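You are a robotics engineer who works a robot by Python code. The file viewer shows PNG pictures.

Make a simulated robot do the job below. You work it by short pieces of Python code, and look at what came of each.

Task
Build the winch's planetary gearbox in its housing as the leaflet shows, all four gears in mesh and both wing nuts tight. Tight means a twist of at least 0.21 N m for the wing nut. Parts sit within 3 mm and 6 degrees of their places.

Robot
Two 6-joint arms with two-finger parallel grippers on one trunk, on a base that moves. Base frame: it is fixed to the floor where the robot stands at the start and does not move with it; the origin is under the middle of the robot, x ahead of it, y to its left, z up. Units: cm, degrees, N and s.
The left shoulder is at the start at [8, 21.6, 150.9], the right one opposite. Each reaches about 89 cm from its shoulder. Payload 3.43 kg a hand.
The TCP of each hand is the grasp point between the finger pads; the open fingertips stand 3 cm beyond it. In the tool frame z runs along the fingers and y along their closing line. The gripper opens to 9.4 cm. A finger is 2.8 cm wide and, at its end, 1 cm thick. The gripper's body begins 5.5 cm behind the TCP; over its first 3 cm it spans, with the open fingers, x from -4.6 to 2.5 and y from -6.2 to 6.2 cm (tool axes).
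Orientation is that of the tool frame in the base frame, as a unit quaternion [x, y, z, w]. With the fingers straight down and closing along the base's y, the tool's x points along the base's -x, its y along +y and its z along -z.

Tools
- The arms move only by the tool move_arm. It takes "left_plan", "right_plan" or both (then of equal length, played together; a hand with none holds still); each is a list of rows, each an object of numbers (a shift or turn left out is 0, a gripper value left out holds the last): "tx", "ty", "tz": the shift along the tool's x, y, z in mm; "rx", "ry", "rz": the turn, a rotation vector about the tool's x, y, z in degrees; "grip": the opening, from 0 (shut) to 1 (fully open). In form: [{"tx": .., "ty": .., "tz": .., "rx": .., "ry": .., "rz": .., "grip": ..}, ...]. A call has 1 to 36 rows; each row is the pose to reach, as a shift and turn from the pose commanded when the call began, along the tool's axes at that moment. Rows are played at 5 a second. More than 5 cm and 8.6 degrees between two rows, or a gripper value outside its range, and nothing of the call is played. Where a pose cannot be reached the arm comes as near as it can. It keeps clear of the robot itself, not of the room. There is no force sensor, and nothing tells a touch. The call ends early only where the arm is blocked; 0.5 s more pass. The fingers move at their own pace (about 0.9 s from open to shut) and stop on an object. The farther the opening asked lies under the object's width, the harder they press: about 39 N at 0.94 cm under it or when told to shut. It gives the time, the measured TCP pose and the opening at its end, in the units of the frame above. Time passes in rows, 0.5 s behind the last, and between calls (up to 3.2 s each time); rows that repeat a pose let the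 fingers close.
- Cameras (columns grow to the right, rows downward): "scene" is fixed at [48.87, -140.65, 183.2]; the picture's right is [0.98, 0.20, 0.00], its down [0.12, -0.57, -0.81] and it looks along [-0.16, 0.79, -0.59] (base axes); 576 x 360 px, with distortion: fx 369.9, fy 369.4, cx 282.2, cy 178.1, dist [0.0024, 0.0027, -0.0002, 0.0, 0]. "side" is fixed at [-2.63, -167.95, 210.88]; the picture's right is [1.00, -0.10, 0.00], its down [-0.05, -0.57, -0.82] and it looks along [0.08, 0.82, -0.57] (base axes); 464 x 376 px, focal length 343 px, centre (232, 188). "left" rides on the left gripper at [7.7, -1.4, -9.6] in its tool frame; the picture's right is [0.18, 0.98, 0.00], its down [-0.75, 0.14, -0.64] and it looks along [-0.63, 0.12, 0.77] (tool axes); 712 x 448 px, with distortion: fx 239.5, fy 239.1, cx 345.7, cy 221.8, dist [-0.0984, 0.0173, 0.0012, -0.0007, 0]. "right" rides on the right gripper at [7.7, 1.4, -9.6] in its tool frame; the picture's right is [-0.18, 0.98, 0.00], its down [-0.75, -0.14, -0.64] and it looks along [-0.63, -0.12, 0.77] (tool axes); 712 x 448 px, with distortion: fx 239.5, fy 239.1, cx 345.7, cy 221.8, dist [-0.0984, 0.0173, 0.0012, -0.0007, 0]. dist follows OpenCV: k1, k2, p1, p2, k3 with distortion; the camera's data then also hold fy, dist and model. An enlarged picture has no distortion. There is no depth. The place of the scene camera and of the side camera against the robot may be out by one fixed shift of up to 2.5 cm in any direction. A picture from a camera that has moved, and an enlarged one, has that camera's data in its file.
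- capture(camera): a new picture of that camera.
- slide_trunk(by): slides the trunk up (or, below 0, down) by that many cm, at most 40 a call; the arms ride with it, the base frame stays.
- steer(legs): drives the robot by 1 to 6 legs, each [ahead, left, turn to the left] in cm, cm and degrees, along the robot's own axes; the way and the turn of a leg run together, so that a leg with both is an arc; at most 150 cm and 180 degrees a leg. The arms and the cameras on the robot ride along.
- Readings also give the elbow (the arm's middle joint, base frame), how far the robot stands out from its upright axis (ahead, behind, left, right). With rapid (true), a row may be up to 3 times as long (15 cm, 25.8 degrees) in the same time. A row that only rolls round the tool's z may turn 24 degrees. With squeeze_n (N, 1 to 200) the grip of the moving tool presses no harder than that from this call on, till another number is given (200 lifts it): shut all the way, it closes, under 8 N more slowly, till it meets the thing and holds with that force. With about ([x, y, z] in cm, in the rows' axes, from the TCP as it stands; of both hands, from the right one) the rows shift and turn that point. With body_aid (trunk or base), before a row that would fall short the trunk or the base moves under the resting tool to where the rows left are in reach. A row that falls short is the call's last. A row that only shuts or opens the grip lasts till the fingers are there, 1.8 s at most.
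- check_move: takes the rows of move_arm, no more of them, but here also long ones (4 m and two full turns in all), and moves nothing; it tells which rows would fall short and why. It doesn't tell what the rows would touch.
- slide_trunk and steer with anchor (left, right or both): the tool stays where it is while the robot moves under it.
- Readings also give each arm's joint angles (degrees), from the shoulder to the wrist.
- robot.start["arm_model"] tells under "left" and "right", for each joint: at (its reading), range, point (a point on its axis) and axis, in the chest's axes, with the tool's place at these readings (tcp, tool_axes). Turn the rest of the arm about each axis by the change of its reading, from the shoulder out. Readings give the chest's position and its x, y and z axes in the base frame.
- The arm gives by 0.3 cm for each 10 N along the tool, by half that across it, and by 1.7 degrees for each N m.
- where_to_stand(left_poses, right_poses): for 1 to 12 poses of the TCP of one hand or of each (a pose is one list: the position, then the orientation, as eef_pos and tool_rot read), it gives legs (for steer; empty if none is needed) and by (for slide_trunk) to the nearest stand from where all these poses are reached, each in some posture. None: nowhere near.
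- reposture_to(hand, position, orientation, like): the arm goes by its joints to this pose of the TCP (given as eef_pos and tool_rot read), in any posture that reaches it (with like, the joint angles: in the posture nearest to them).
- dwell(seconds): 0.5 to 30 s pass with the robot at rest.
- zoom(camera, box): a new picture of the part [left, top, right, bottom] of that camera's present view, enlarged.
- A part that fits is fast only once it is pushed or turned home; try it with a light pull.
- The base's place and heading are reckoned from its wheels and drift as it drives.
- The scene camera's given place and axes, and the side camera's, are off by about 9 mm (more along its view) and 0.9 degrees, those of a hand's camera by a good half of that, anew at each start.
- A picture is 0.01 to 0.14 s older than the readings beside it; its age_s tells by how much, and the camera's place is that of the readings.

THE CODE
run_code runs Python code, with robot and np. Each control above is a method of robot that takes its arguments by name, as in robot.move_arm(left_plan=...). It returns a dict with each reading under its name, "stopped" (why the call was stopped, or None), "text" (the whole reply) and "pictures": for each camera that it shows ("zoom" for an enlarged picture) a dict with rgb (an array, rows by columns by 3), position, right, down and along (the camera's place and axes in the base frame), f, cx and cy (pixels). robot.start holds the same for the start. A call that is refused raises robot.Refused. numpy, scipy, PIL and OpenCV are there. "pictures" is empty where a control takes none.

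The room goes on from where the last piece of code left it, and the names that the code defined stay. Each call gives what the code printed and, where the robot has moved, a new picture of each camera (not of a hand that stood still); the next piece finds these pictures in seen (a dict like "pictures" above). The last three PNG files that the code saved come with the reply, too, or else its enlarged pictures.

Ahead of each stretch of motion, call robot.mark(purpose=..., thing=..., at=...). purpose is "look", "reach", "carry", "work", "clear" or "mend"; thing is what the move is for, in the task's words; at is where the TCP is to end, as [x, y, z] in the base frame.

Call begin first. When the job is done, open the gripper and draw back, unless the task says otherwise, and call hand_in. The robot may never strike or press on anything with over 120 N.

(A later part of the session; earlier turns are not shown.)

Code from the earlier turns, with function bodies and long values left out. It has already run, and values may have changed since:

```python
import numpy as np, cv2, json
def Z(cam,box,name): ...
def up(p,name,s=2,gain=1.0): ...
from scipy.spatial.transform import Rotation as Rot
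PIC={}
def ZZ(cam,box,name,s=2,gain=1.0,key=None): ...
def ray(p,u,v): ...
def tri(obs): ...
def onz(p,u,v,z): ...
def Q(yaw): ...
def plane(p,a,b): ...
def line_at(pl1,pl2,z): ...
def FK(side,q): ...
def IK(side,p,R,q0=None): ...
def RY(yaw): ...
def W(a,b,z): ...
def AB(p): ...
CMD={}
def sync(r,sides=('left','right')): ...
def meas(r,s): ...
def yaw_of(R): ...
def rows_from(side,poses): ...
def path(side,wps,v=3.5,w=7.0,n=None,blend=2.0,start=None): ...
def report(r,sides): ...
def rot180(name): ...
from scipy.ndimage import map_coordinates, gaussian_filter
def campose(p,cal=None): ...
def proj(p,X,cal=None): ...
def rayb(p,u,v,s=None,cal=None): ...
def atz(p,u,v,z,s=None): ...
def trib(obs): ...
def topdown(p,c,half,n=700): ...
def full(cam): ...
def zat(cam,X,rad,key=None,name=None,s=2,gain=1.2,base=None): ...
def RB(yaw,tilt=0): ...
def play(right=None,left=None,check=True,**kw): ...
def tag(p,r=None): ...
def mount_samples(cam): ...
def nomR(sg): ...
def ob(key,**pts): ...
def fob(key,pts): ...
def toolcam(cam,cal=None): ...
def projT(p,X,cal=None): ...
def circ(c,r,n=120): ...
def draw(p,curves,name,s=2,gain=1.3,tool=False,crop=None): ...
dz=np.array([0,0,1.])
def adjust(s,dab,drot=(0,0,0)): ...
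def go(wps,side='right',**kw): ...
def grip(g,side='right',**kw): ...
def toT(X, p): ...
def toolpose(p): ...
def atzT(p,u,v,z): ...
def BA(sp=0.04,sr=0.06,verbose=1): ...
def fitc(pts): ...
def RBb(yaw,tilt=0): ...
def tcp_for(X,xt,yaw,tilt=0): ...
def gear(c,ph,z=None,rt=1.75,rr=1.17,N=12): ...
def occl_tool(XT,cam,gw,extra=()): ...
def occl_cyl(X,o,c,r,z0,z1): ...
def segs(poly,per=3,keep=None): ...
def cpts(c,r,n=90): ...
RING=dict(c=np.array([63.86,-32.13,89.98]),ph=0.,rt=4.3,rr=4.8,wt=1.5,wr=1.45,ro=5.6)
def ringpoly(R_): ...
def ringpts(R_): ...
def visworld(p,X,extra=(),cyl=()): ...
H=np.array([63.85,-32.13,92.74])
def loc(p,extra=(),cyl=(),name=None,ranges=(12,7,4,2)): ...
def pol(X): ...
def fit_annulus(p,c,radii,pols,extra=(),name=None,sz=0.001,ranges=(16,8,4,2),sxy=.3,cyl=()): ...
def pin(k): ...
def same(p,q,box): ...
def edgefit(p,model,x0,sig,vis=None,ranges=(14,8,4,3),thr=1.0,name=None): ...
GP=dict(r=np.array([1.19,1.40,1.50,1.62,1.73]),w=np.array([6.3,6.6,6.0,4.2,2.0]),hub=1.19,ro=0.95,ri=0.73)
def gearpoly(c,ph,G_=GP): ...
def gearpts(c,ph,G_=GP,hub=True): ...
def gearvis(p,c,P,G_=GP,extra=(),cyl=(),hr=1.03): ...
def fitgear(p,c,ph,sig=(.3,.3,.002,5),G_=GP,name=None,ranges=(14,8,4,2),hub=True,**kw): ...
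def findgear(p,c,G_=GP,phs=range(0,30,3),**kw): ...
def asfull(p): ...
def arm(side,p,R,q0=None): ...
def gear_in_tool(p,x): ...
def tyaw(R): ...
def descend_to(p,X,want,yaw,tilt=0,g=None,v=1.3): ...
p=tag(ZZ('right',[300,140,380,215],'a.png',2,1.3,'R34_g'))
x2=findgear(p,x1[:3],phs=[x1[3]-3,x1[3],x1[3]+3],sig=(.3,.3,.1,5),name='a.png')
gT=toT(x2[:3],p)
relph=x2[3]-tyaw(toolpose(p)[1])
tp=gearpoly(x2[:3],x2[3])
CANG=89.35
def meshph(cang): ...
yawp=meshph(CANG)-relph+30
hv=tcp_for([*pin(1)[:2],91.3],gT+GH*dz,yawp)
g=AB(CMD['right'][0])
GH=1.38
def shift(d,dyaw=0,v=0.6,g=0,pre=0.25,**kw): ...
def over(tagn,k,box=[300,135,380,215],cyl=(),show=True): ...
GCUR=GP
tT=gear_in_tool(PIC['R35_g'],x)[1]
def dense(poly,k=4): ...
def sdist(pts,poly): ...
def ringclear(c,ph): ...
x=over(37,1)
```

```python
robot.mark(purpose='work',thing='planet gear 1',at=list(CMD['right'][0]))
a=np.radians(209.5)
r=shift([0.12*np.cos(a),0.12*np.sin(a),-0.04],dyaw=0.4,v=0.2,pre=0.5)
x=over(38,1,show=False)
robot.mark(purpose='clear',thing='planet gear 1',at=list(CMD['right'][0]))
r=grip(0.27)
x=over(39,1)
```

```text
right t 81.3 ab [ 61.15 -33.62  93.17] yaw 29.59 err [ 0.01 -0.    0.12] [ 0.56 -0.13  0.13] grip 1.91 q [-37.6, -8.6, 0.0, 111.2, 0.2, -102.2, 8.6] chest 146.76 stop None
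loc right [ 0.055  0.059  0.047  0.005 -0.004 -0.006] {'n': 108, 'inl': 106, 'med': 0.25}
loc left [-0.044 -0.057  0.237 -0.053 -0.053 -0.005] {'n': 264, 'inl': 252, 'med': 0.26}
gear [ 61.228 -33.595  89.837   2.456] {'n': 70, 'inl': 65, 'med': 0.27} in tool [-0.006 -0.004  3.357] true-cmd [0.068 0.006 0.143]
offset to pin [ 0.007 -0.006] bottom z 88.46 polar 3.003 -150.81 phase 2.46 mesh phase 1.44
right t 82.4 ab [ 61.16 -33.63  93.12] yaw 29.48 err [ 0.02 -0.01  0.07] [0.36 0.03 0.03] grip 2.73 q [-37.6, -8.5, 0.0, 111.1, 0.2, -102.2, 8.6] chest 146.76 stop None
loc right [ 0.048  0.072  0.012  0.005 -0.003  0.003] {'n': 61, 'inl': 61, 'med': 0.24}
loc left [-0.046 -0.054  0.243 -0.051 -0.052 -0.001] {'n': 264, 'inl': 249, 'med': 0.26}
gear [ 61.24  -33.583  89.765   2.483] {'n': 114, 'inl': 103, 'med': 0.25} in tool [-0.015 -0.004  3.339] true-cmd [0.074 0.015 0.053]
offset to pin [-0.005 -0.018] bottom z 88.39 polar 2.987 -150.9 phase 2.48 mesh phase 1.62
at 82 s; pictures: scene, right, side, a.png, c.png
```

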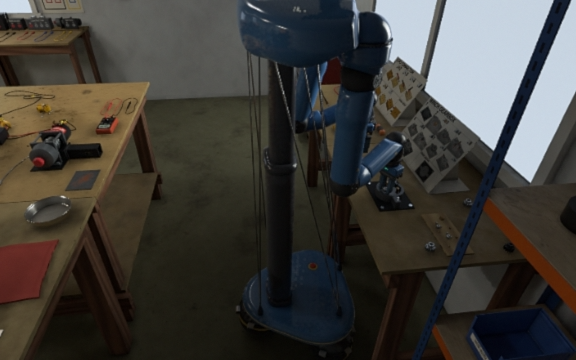

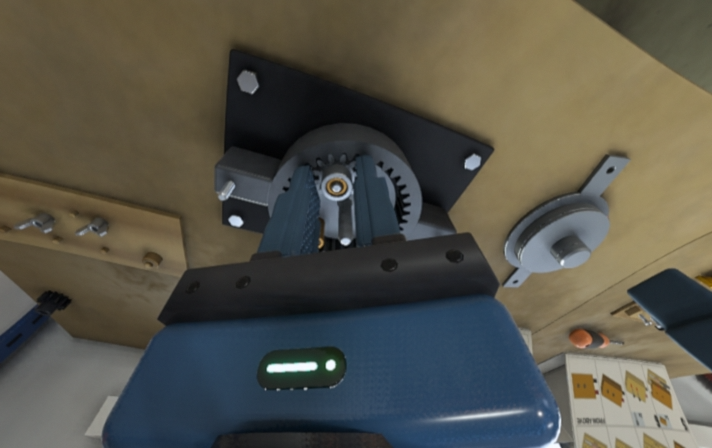

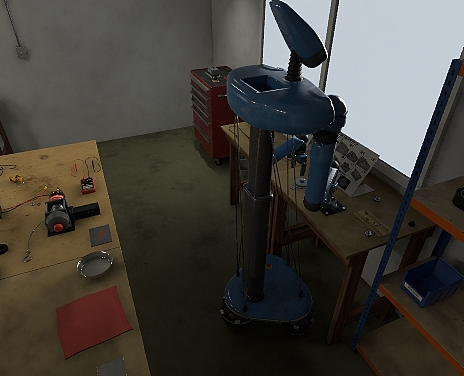

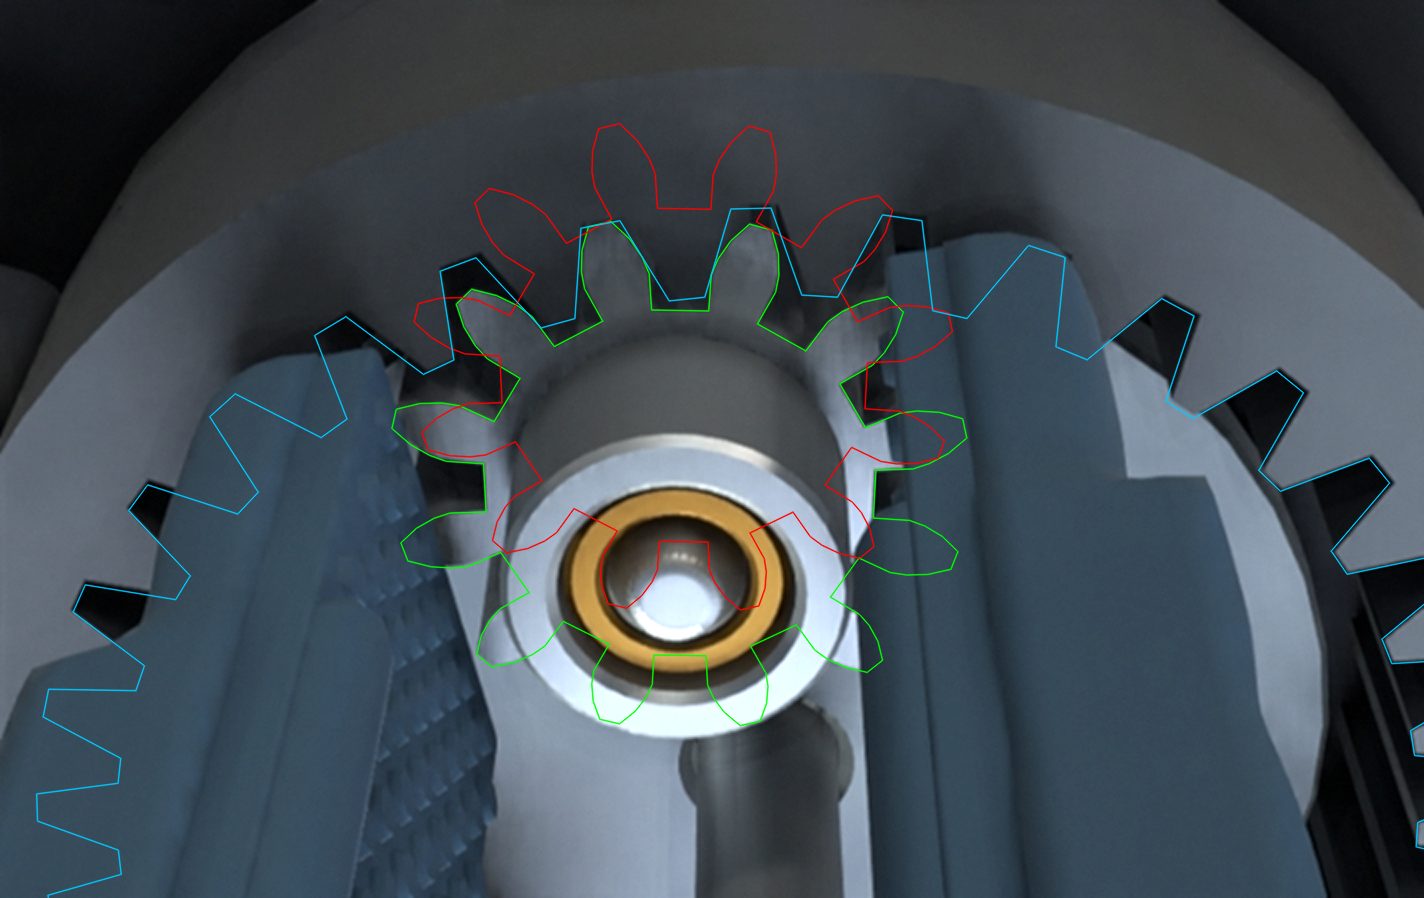

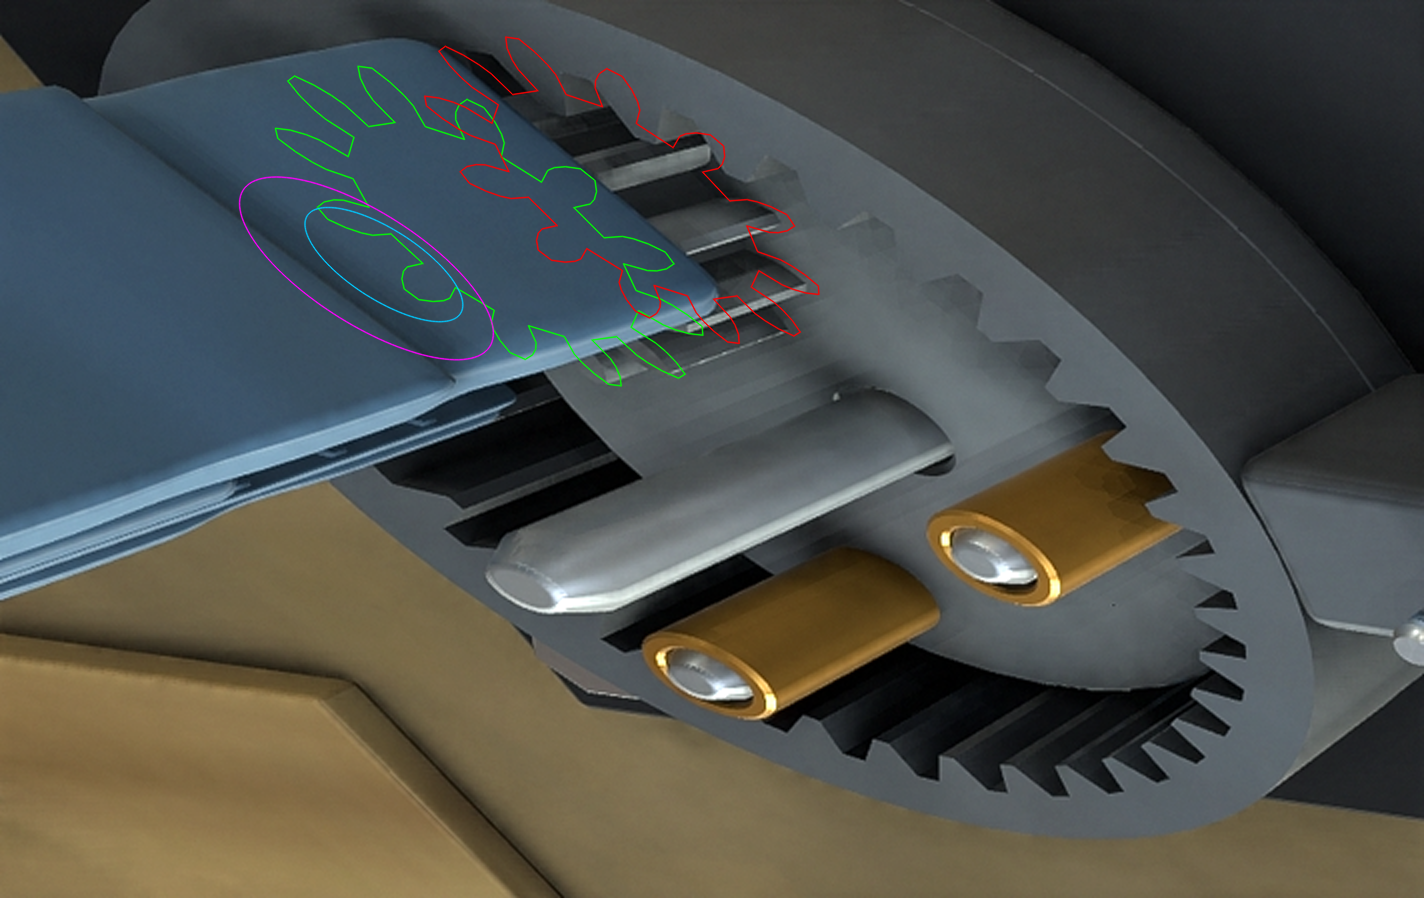

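```python
PL={1:x.copy()}
cN=np.array([67.26,-64.03,87.3])
robot.mark(purpose='reach',thing='planet gear 2',at=list(W(cN[0],cN[1],90.7)))
r=go([((*AB(CMD['right'][0])[:2],97.0),29.5,0.27),((63,-46,96.5),8,0.32),((cN[0],cN[1],93.9),-21.5,0.32)],blend=0.8)
p=tag(zat('right',cN+.3*dz,2.6,'R40_g'))
x0=findgear(p,cN,phs=[8,10.5,13],name='a.png',sig=(.3,.3,.1,5))
l=tag(zat('left',H+dz*-2.5,5.5,'L40','c.png'));loc(l,ranges=(16,12,7,4,2));
```

```text
right t 85.7 ab [ 67.33 -63.98  93.82] yaw -21.37 err [ 0.07  0.05 -0.08] [0.24 0.22 0.13] grip 3.04 q [22.1, -5.3, 0.0, 109.2, 0.2, -104.1, -0.2] chest 146.76 stop None
gear [ 67.315 -63.981  87.293   7.95 ] {'n': 91, 'inl': 60, 'med': 0.68}
loc left [-0.032 -0.071  0.231 -0.046 -0.061 -0.016] {'n': 333, 'inl': 313, 'med': 0.26}
at 86 s; pictures: scene, right, side, a.png, c.png
```

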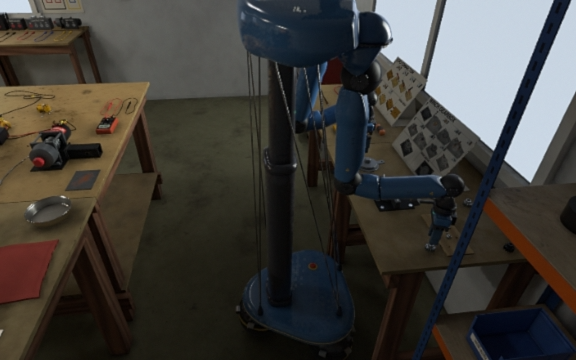

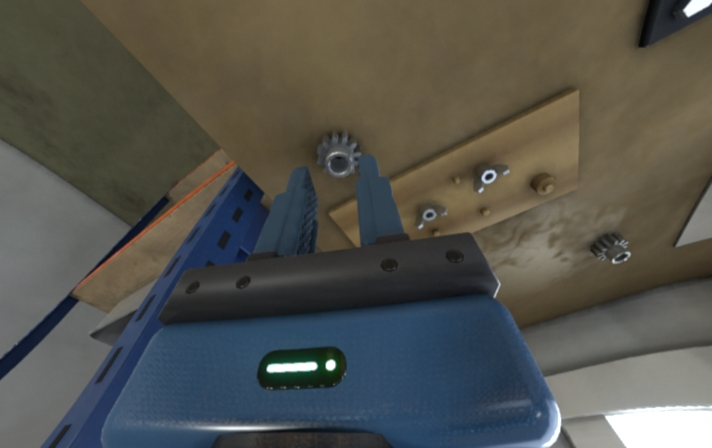

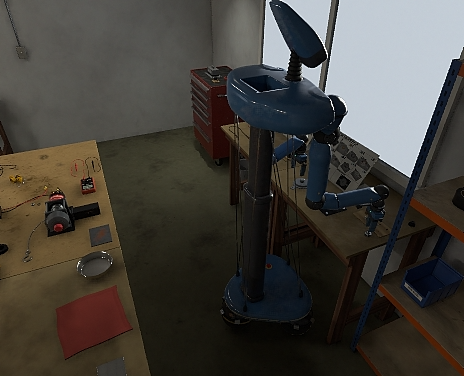

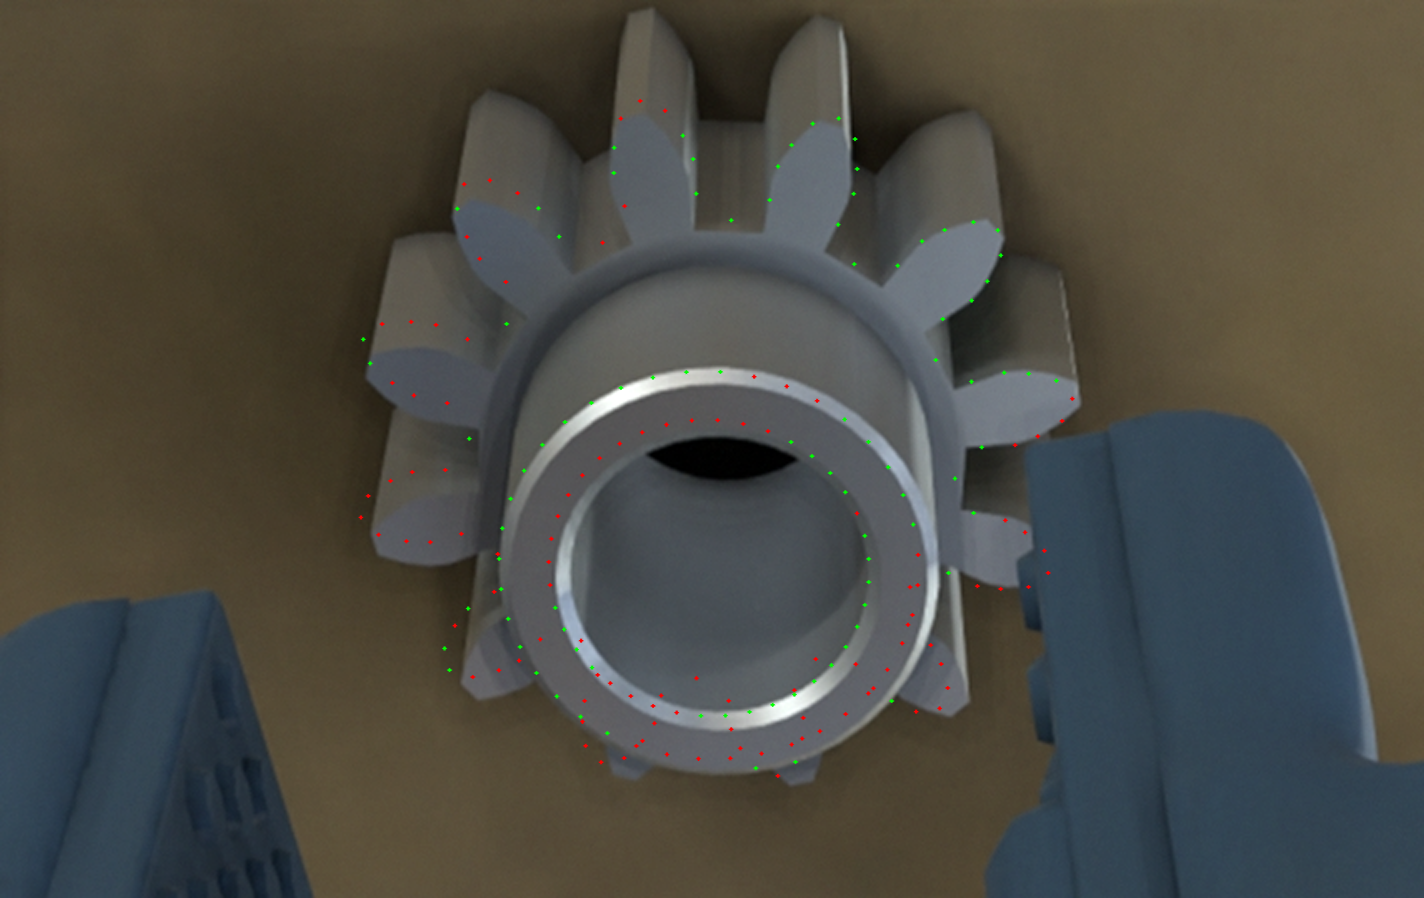

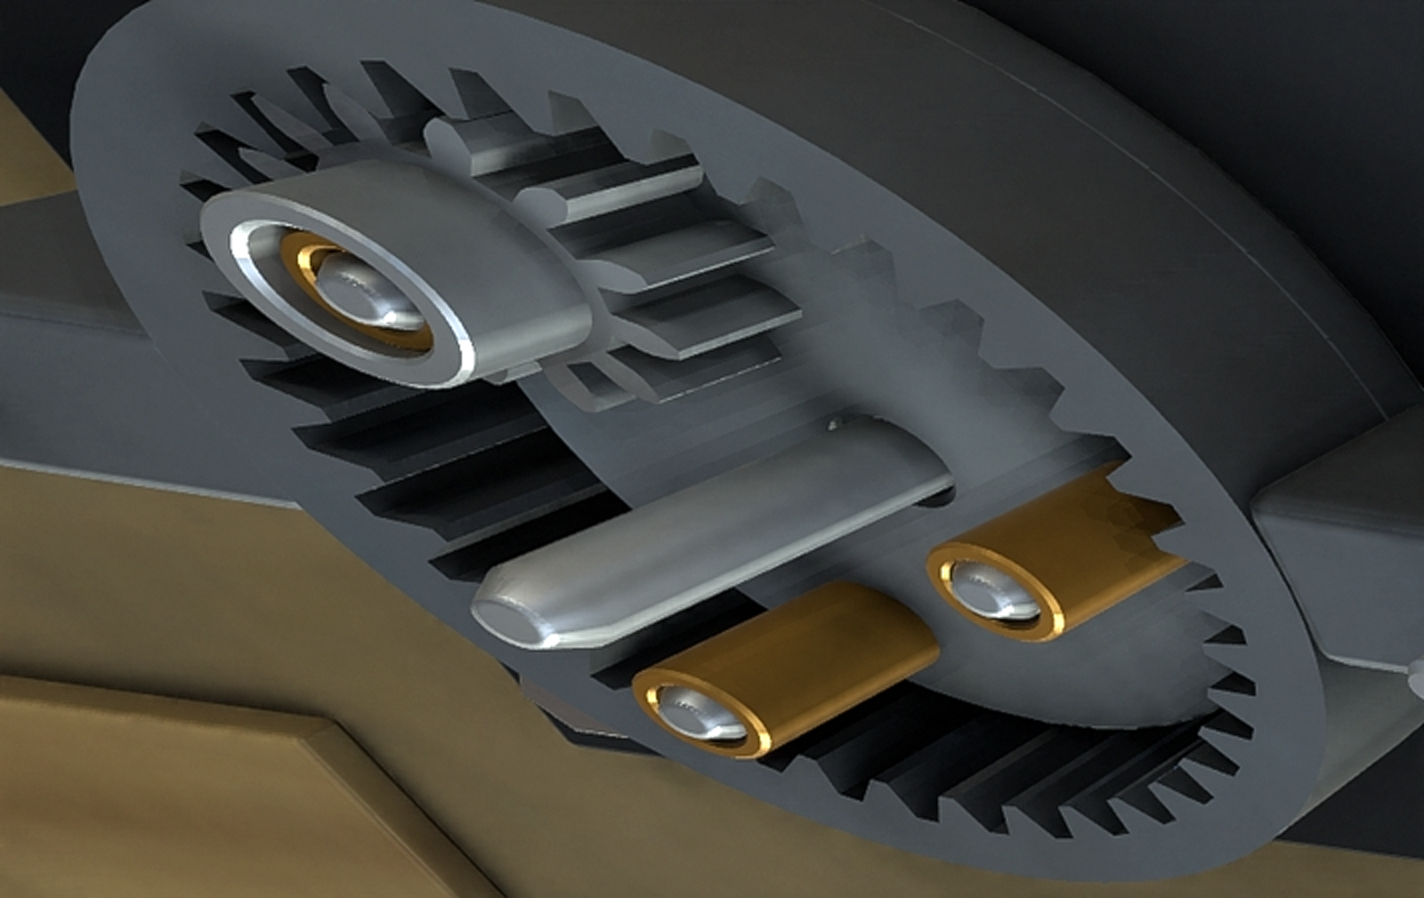

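```python
def searchgear(p,c,G_=GP,rng=0.3,step=0.03,phs=np.arange(0,30,1.5),sig=(.3,.3,.1,5),name=None,**kw):
    G=np.log(gaussian_filter(p['rgb'].astype(np.float32).mean(2),1.8)+12)*60;gy,gx=np.gradient(G);best=(-1,);c=np.array(c,float)
    offs=np.array([(a,b_,0) for a in np.arange(-rng,rng+1e-6,step) for b_ in np.arange(-rng,rng+1e-6,step)])
    for ph in phs:
        P,T=gearpts(c,ph,G_);v=gearvis(p,c,P,G_,**kw);P=P[v];T=T[v]
        t=proj(p,P+.005*T)-proj(p,P);t/=np.linalg.norm(t,axis=1)[:,None];uv=proj(p,P[None]+offs[:,None])
        sx=map_coordinates(gx,[uv[...,1],uv[...,0]],order=1);sy=map_coordinates(gy,[uv[...,1],uv[...,0]],order=1)
        sc=np.minimum(np.abs(sx*t[:,1]-sy*t[:,0]),2.5).mean(1);j=sc.argmax()
        if sc[j]>best[0]: best=(sc[j],c+offs[j],ph)
    x,info=fitgear(p,best[1],best[2],sig=sig,G_=G_,ranges=(7,5,3,2),name=name,**kw);x[3]%=30;print('gear',x,info);return x,info
p=PIC['R40_g'];x0,info=searchgear(p,cN);assert info['inl']>110
def pickgear(tagn,p,x0,yaw,tilt=0,want=(0,0,3.38),G_=GP,g=0.32):
    global gT,tT
    descend_to(p,x0[:3],want,yaw,tilt,g=g)
    p=tag(dict(robot.zoom(camera='right',box=[300,135,380,215])['pictures']['zoom'],cam='right',s=2));PIC['R%s_a'%tagn]=p
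    P,R=toolpose(p);x1,info=searchgear(p,P+R@np.array(want),G_,rng=.21,phs=x0[3]+np.array([-1.5,0,1.5]),name='b.png');gT=toT(x1[:3],p);print('in tool',gT)
    assert abs(gT[1])<0.25 and abs(gT[0]-want[0])<0.3 and info['inl']>70
    grip(0.0,squeeze_n=25)
    p=tag(dict(robot.zoom(camera='right',box=[300,135,380,215])['pictures']['zoom'],cam='right',s=2));PIC['R%s_b'%tagn]=p
    P,R=toolpose(p);x2,info=searchgear(p,P+R@(gT*[1,0,1]),G_,rng=.06,step=.02,phs=x1[3]+np.arange(-4,4.1,1),sig=(.1,.1,.02,5),name='a.png');gT,tT=gear_in_tool(p,x2);print('in tool',gT,tT)
    return x2
x2=pickgear(41,p,x0,-21.5)
```

```text
gear [ 67.363 -63.957  87.366  10.631] {'n': 145, 'inl': 123, 'med': 0.48}
right t 86.8 ab [ 67.36 -63.93  90.75] yaw -21.37 err [ 0.03  0.03 -0.08] [0.12 0.23 0.13] grip 3.04 q [21.8, -5.7, 0.0, 104.1, 0.1, -98.6, 0.0] chest 146.76 stop None
gear [ 67.328 -64.002  87.221  10.597] {'n': 120, 'inl': 105, 'med': 0.29}
in tool [-0.048 -0.044  3.365]
right t 88.0 ab [ 67.23 -64.02  90.8 ] yaw -21.37 err [-0.1  -0.06 -0.03] [0.12 0.23 0.13] grip 1.92 q [21.8, -5.7, 0.0, 104.2, 0.1, -98.7, 0.0] chest 146.76 stop None
gear [ 67.286 -63.967  87.374  10.781] {'n': 63, 'inl': 58, 'med': 0.5}
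in tool [-0.033  0.005  3.377] [-0.846  0.532 -0.003]
at 88 s; pictures: scene, right, side, b.png, a.png
```

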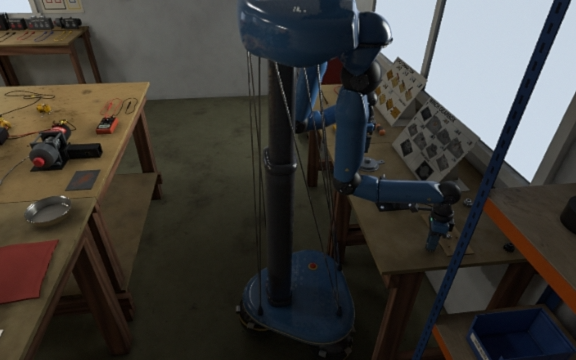

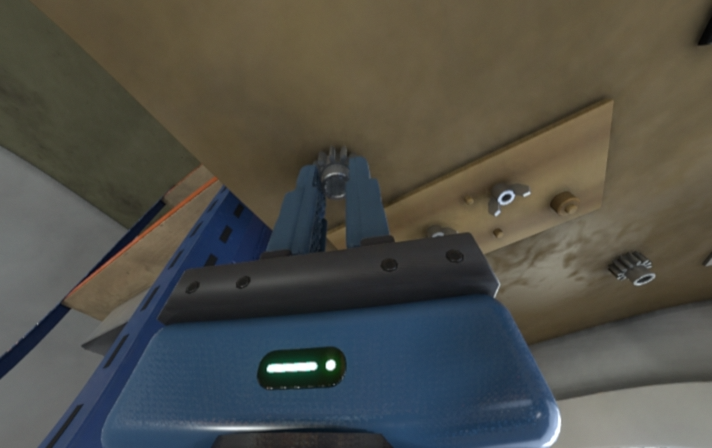

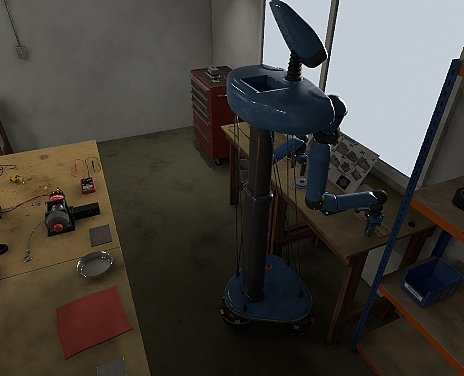

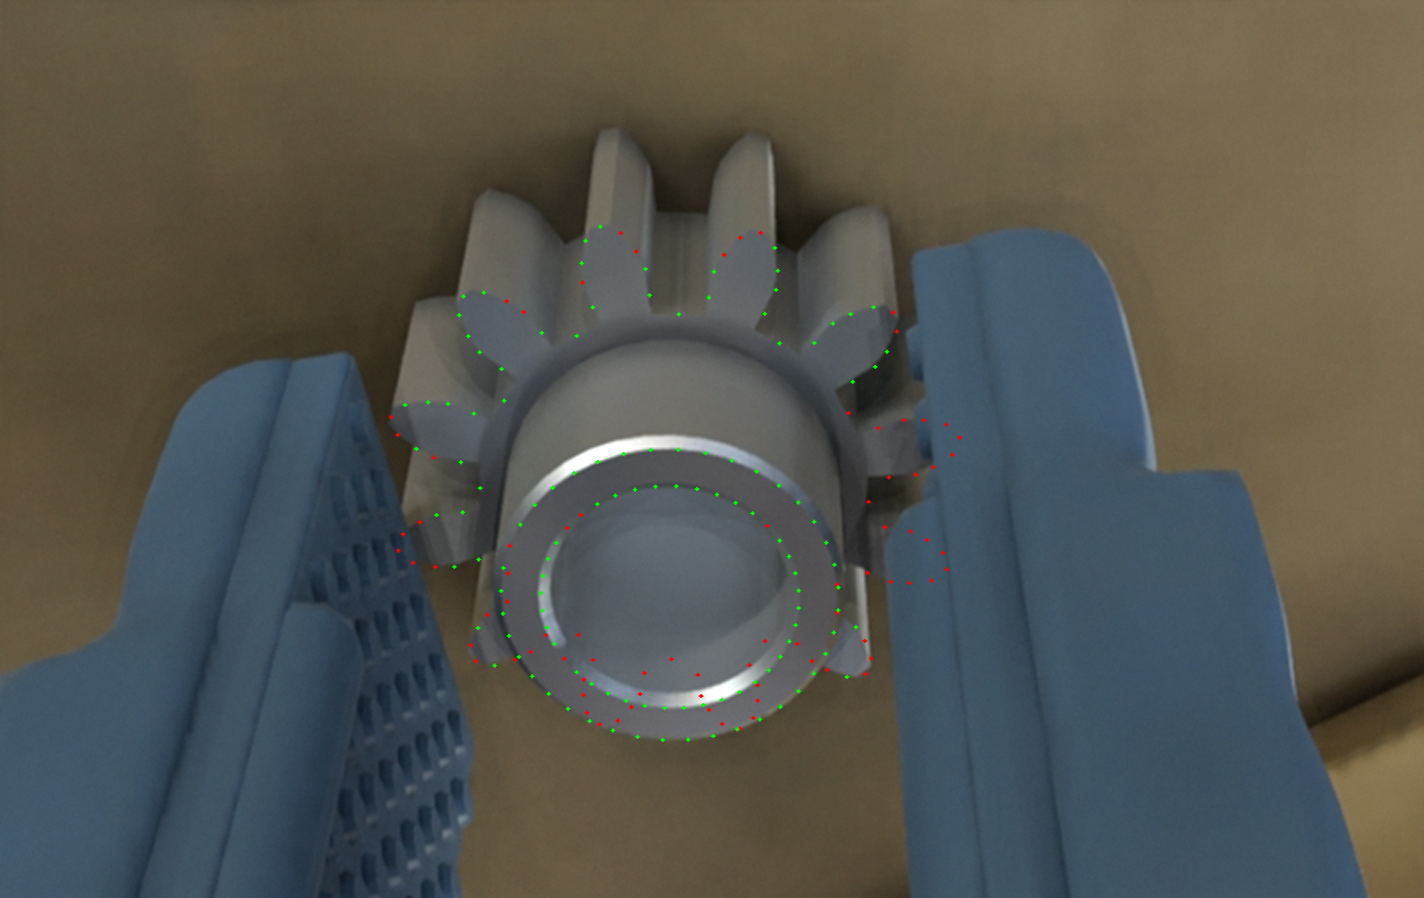

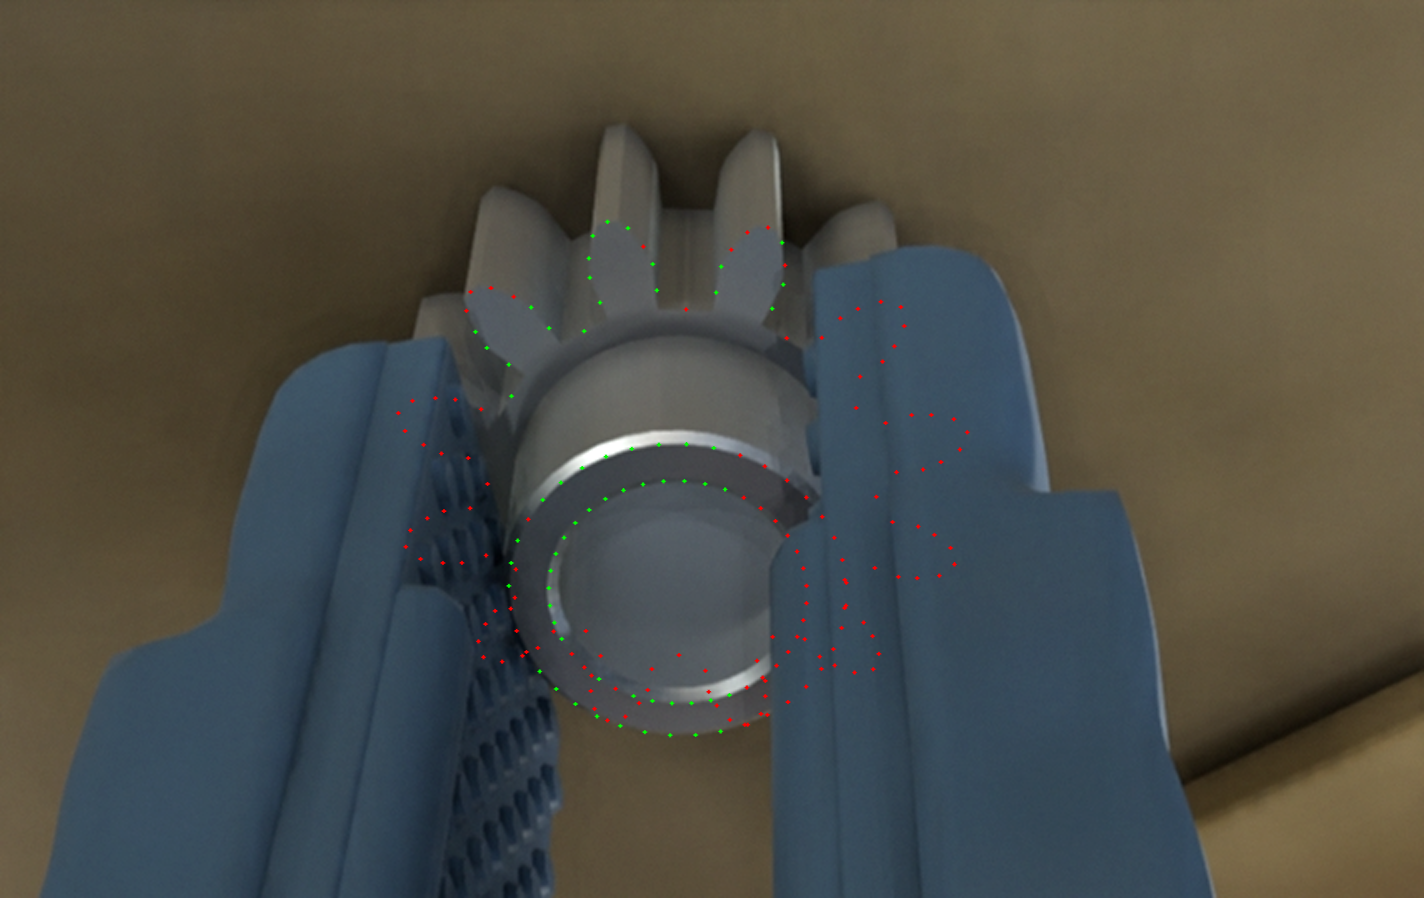

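```python
def yaw_for(ph,near,tilt=0):
    t=RBb(near,tilt)@tT;d=(ph-np.degrees(np.arctan2(t[1],t[0]))+15)%30-15;return near+d
CANG=89.25
yawp=yaw_for(meshph(CANG),-30);print(yawp)
hv=tcp_for([*pin(2)[:2],91.3+GH],gT,yawp)
robot.mark(purpose='carry',thing='planet gear 2',at=list(W(*(hv-2.87*dz))))
g=AB(CMD['right'][0])
r=go([((g[0],g[1],94.5),-21.5,0),((67,-44,97.4),-27,0),((hv[0],hv[1],97.2),yawp,0),(hv,yawp,0)],blend=1.0)
hub=lambda x:((x[0],x[1]),1.05,89.7,91.05)
x=over(42,2,cyl=[hub(PL[1])])
```

```text
-30.85217337842502
right t 91.1 ab [ 66.39 -33.63  96.19] yaw -30.8 err [-0.01  0.03  0.13] [0.01 0.11 0.05] grip 1.91 q [-32.4, -1.0, 0.0, 109.1, 0.1, -108.1, 63.6] chest 146.75 stop None
loc right [-0.159  0.056  0.024  0.011 -0.003  0.038] {'n': 283, 'inl': 278, 'med': 0.24}
loc left [-0.032 -0.046  0.219 -0.057 -0.074 -0.019] {'n': 339, 'inl': 319, 'med': 0.26}
gear [ 66.41  -33.677  92.876   1.412] {'n': 66, 'inl': 58, 'med': 0.26} in tool [-0.044  0.004  3.382] true-cmd [-0.017 -0.012  0.201]
offset to pin [0.018 0.013] bottom z 91.5 polar 2.991 -31.14 phase 1.41 mesh phase 2.1
at 91 s; pictures: scene, right, side, a.png, c.png
```

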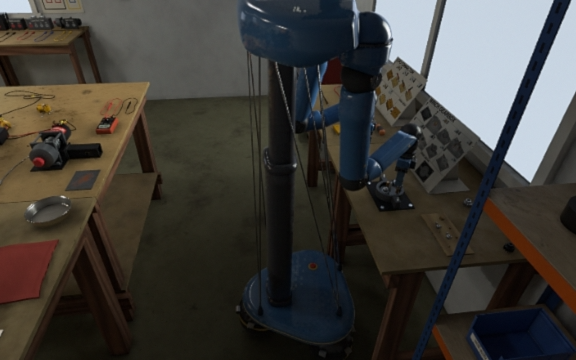

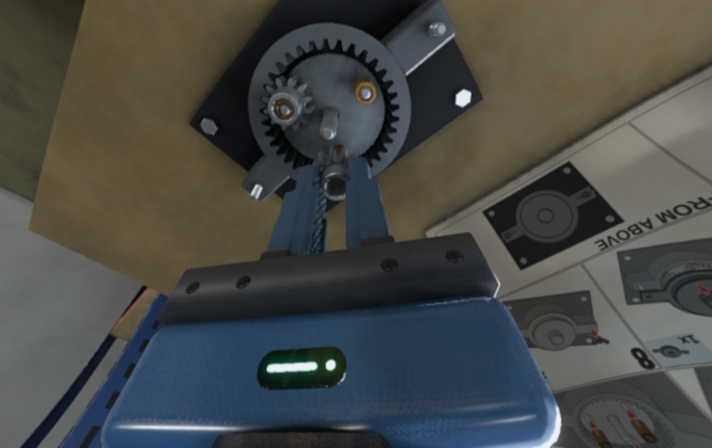

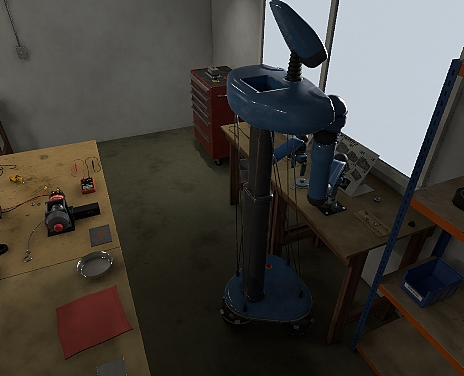

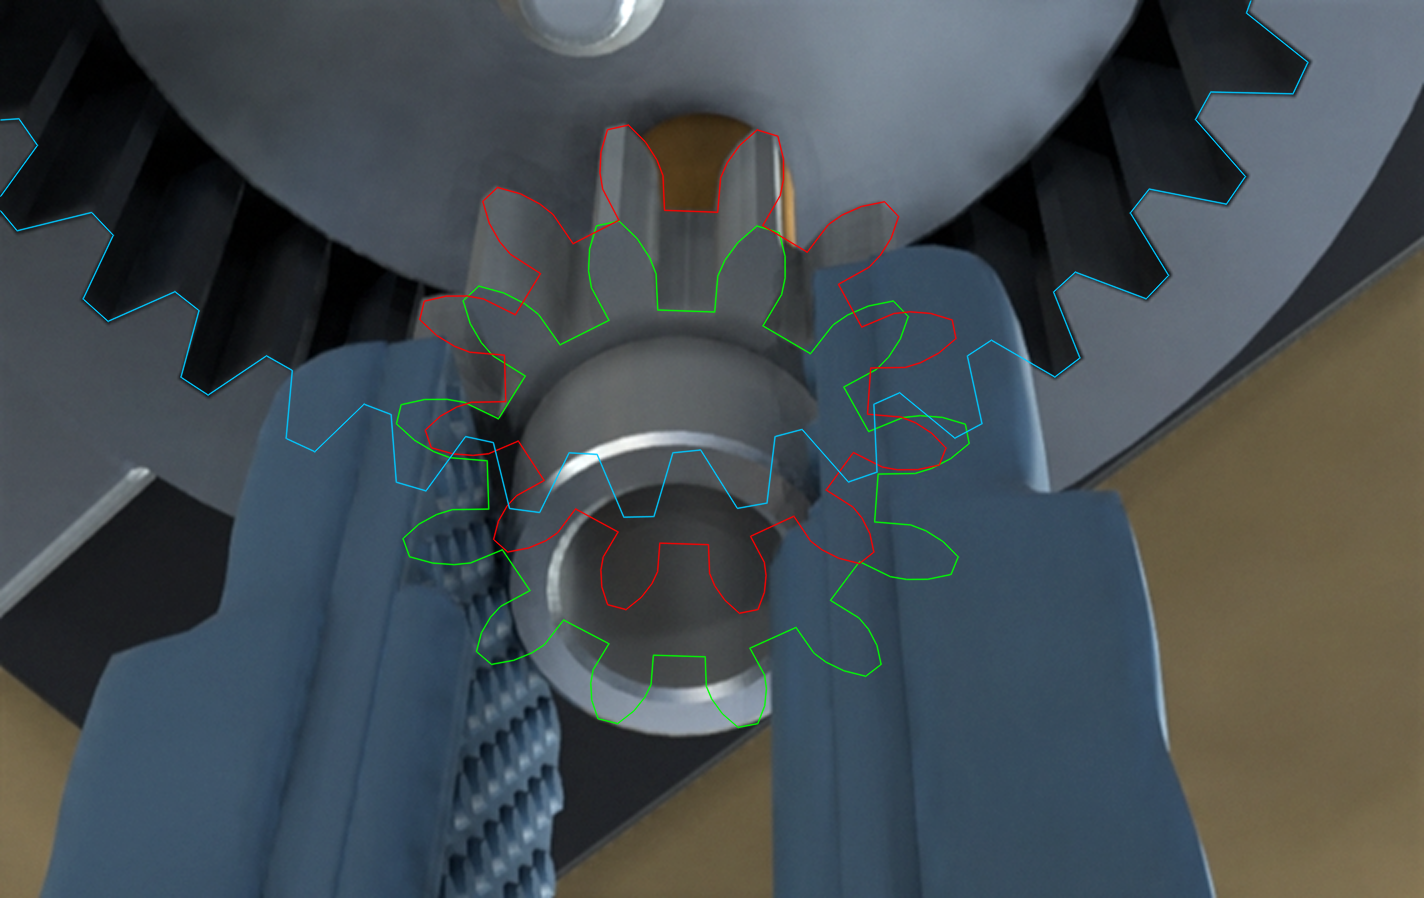

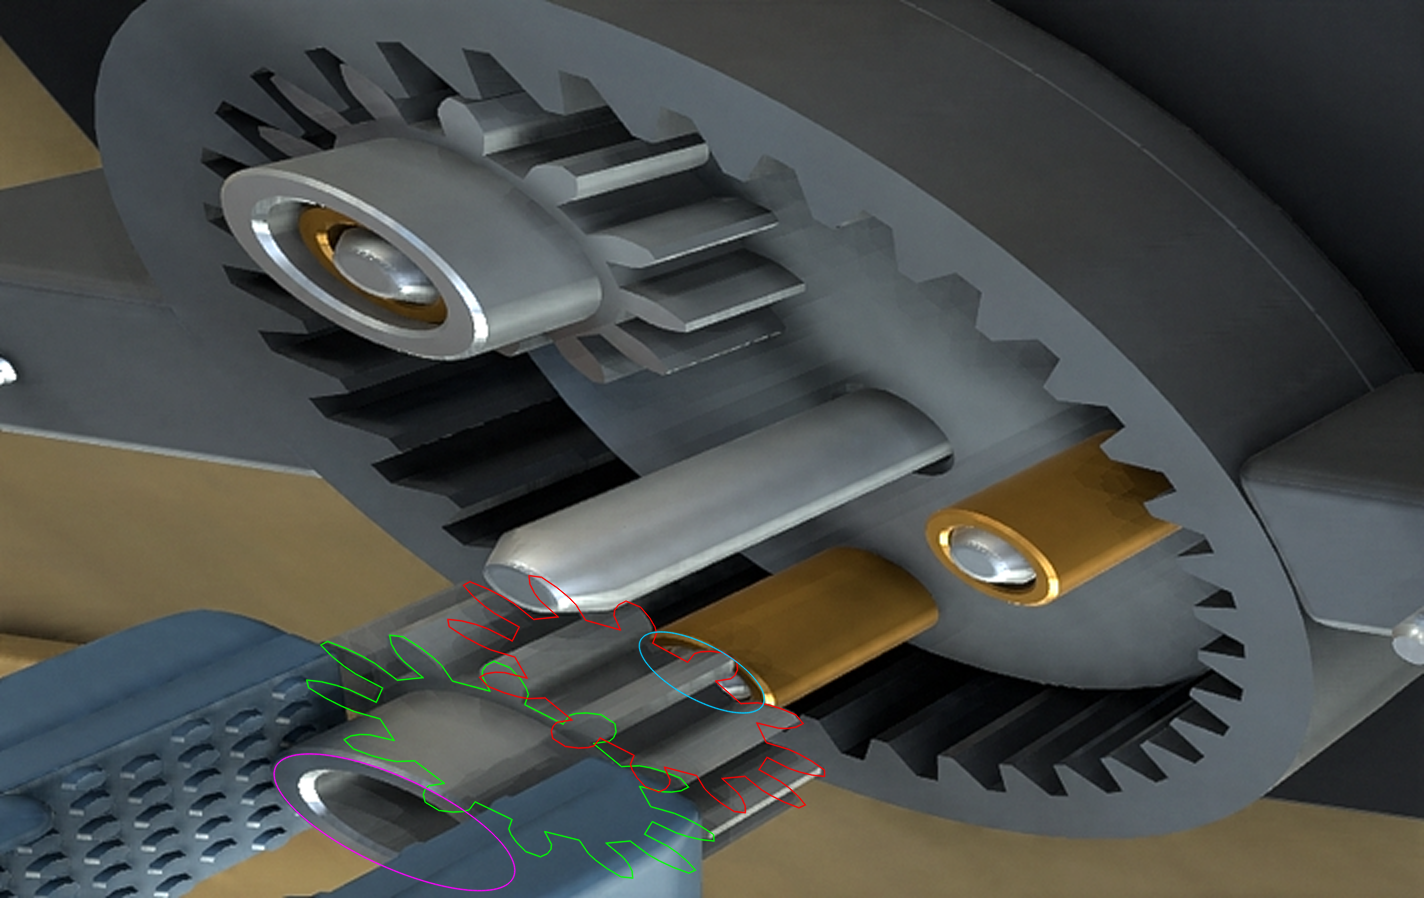

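```python
r=shift([0.01,0.02,90.12-(x[2]-GH)])
x=over(43,2,cyl=[hub(PL[1])])
print([(d,round(float(ringclear(x[:3],x[3]+d)),3)) for d in (-3,-2,-1,0,1,2,3,4)])
```

```text
right t 92.2 ab [ 66.54 -33.51  94.68] yaw -30.79 err [ 0.14  0.12 -0.  ] [0.01 0.11 0.07] grip 1.91 q [-32.4, -1.3, 0.0, 106.8, 0.1, -105.5, 63.6] chest 146.75 stop None
loc right [-0.052  0.123 -0.014  0.016 -0.012  0.028] {'n': 272, 'inl': 266, 'med': 0.25}
loc left [-0.033 -0.066  0.221 -0.05  -0.06  -0.016] {'n': 333, 'inl': 309, 'med': 0.26}
gear [ 66.456 -33.652  91.421   1.559] {'n': 64, 'inl': 54, 'med': 0.28} in tool [-0.043  0.006  3.382] true-cmd [ 0.015 -0.011  0.123]
offset to pin [-0.028 -0.012] bottom z 90.04 polar 3.018 -30.28 phase 1.56 mesh phase 0.38
[(-3, -0.021), (-2, 0.005), (-1, 0.013), (0, -0.013), (1, -0.039), (2, -0.065), (3, -0.09), (4, -0.115)]
at 92 s; pictures: scene, right, side, a.png, c.png
```

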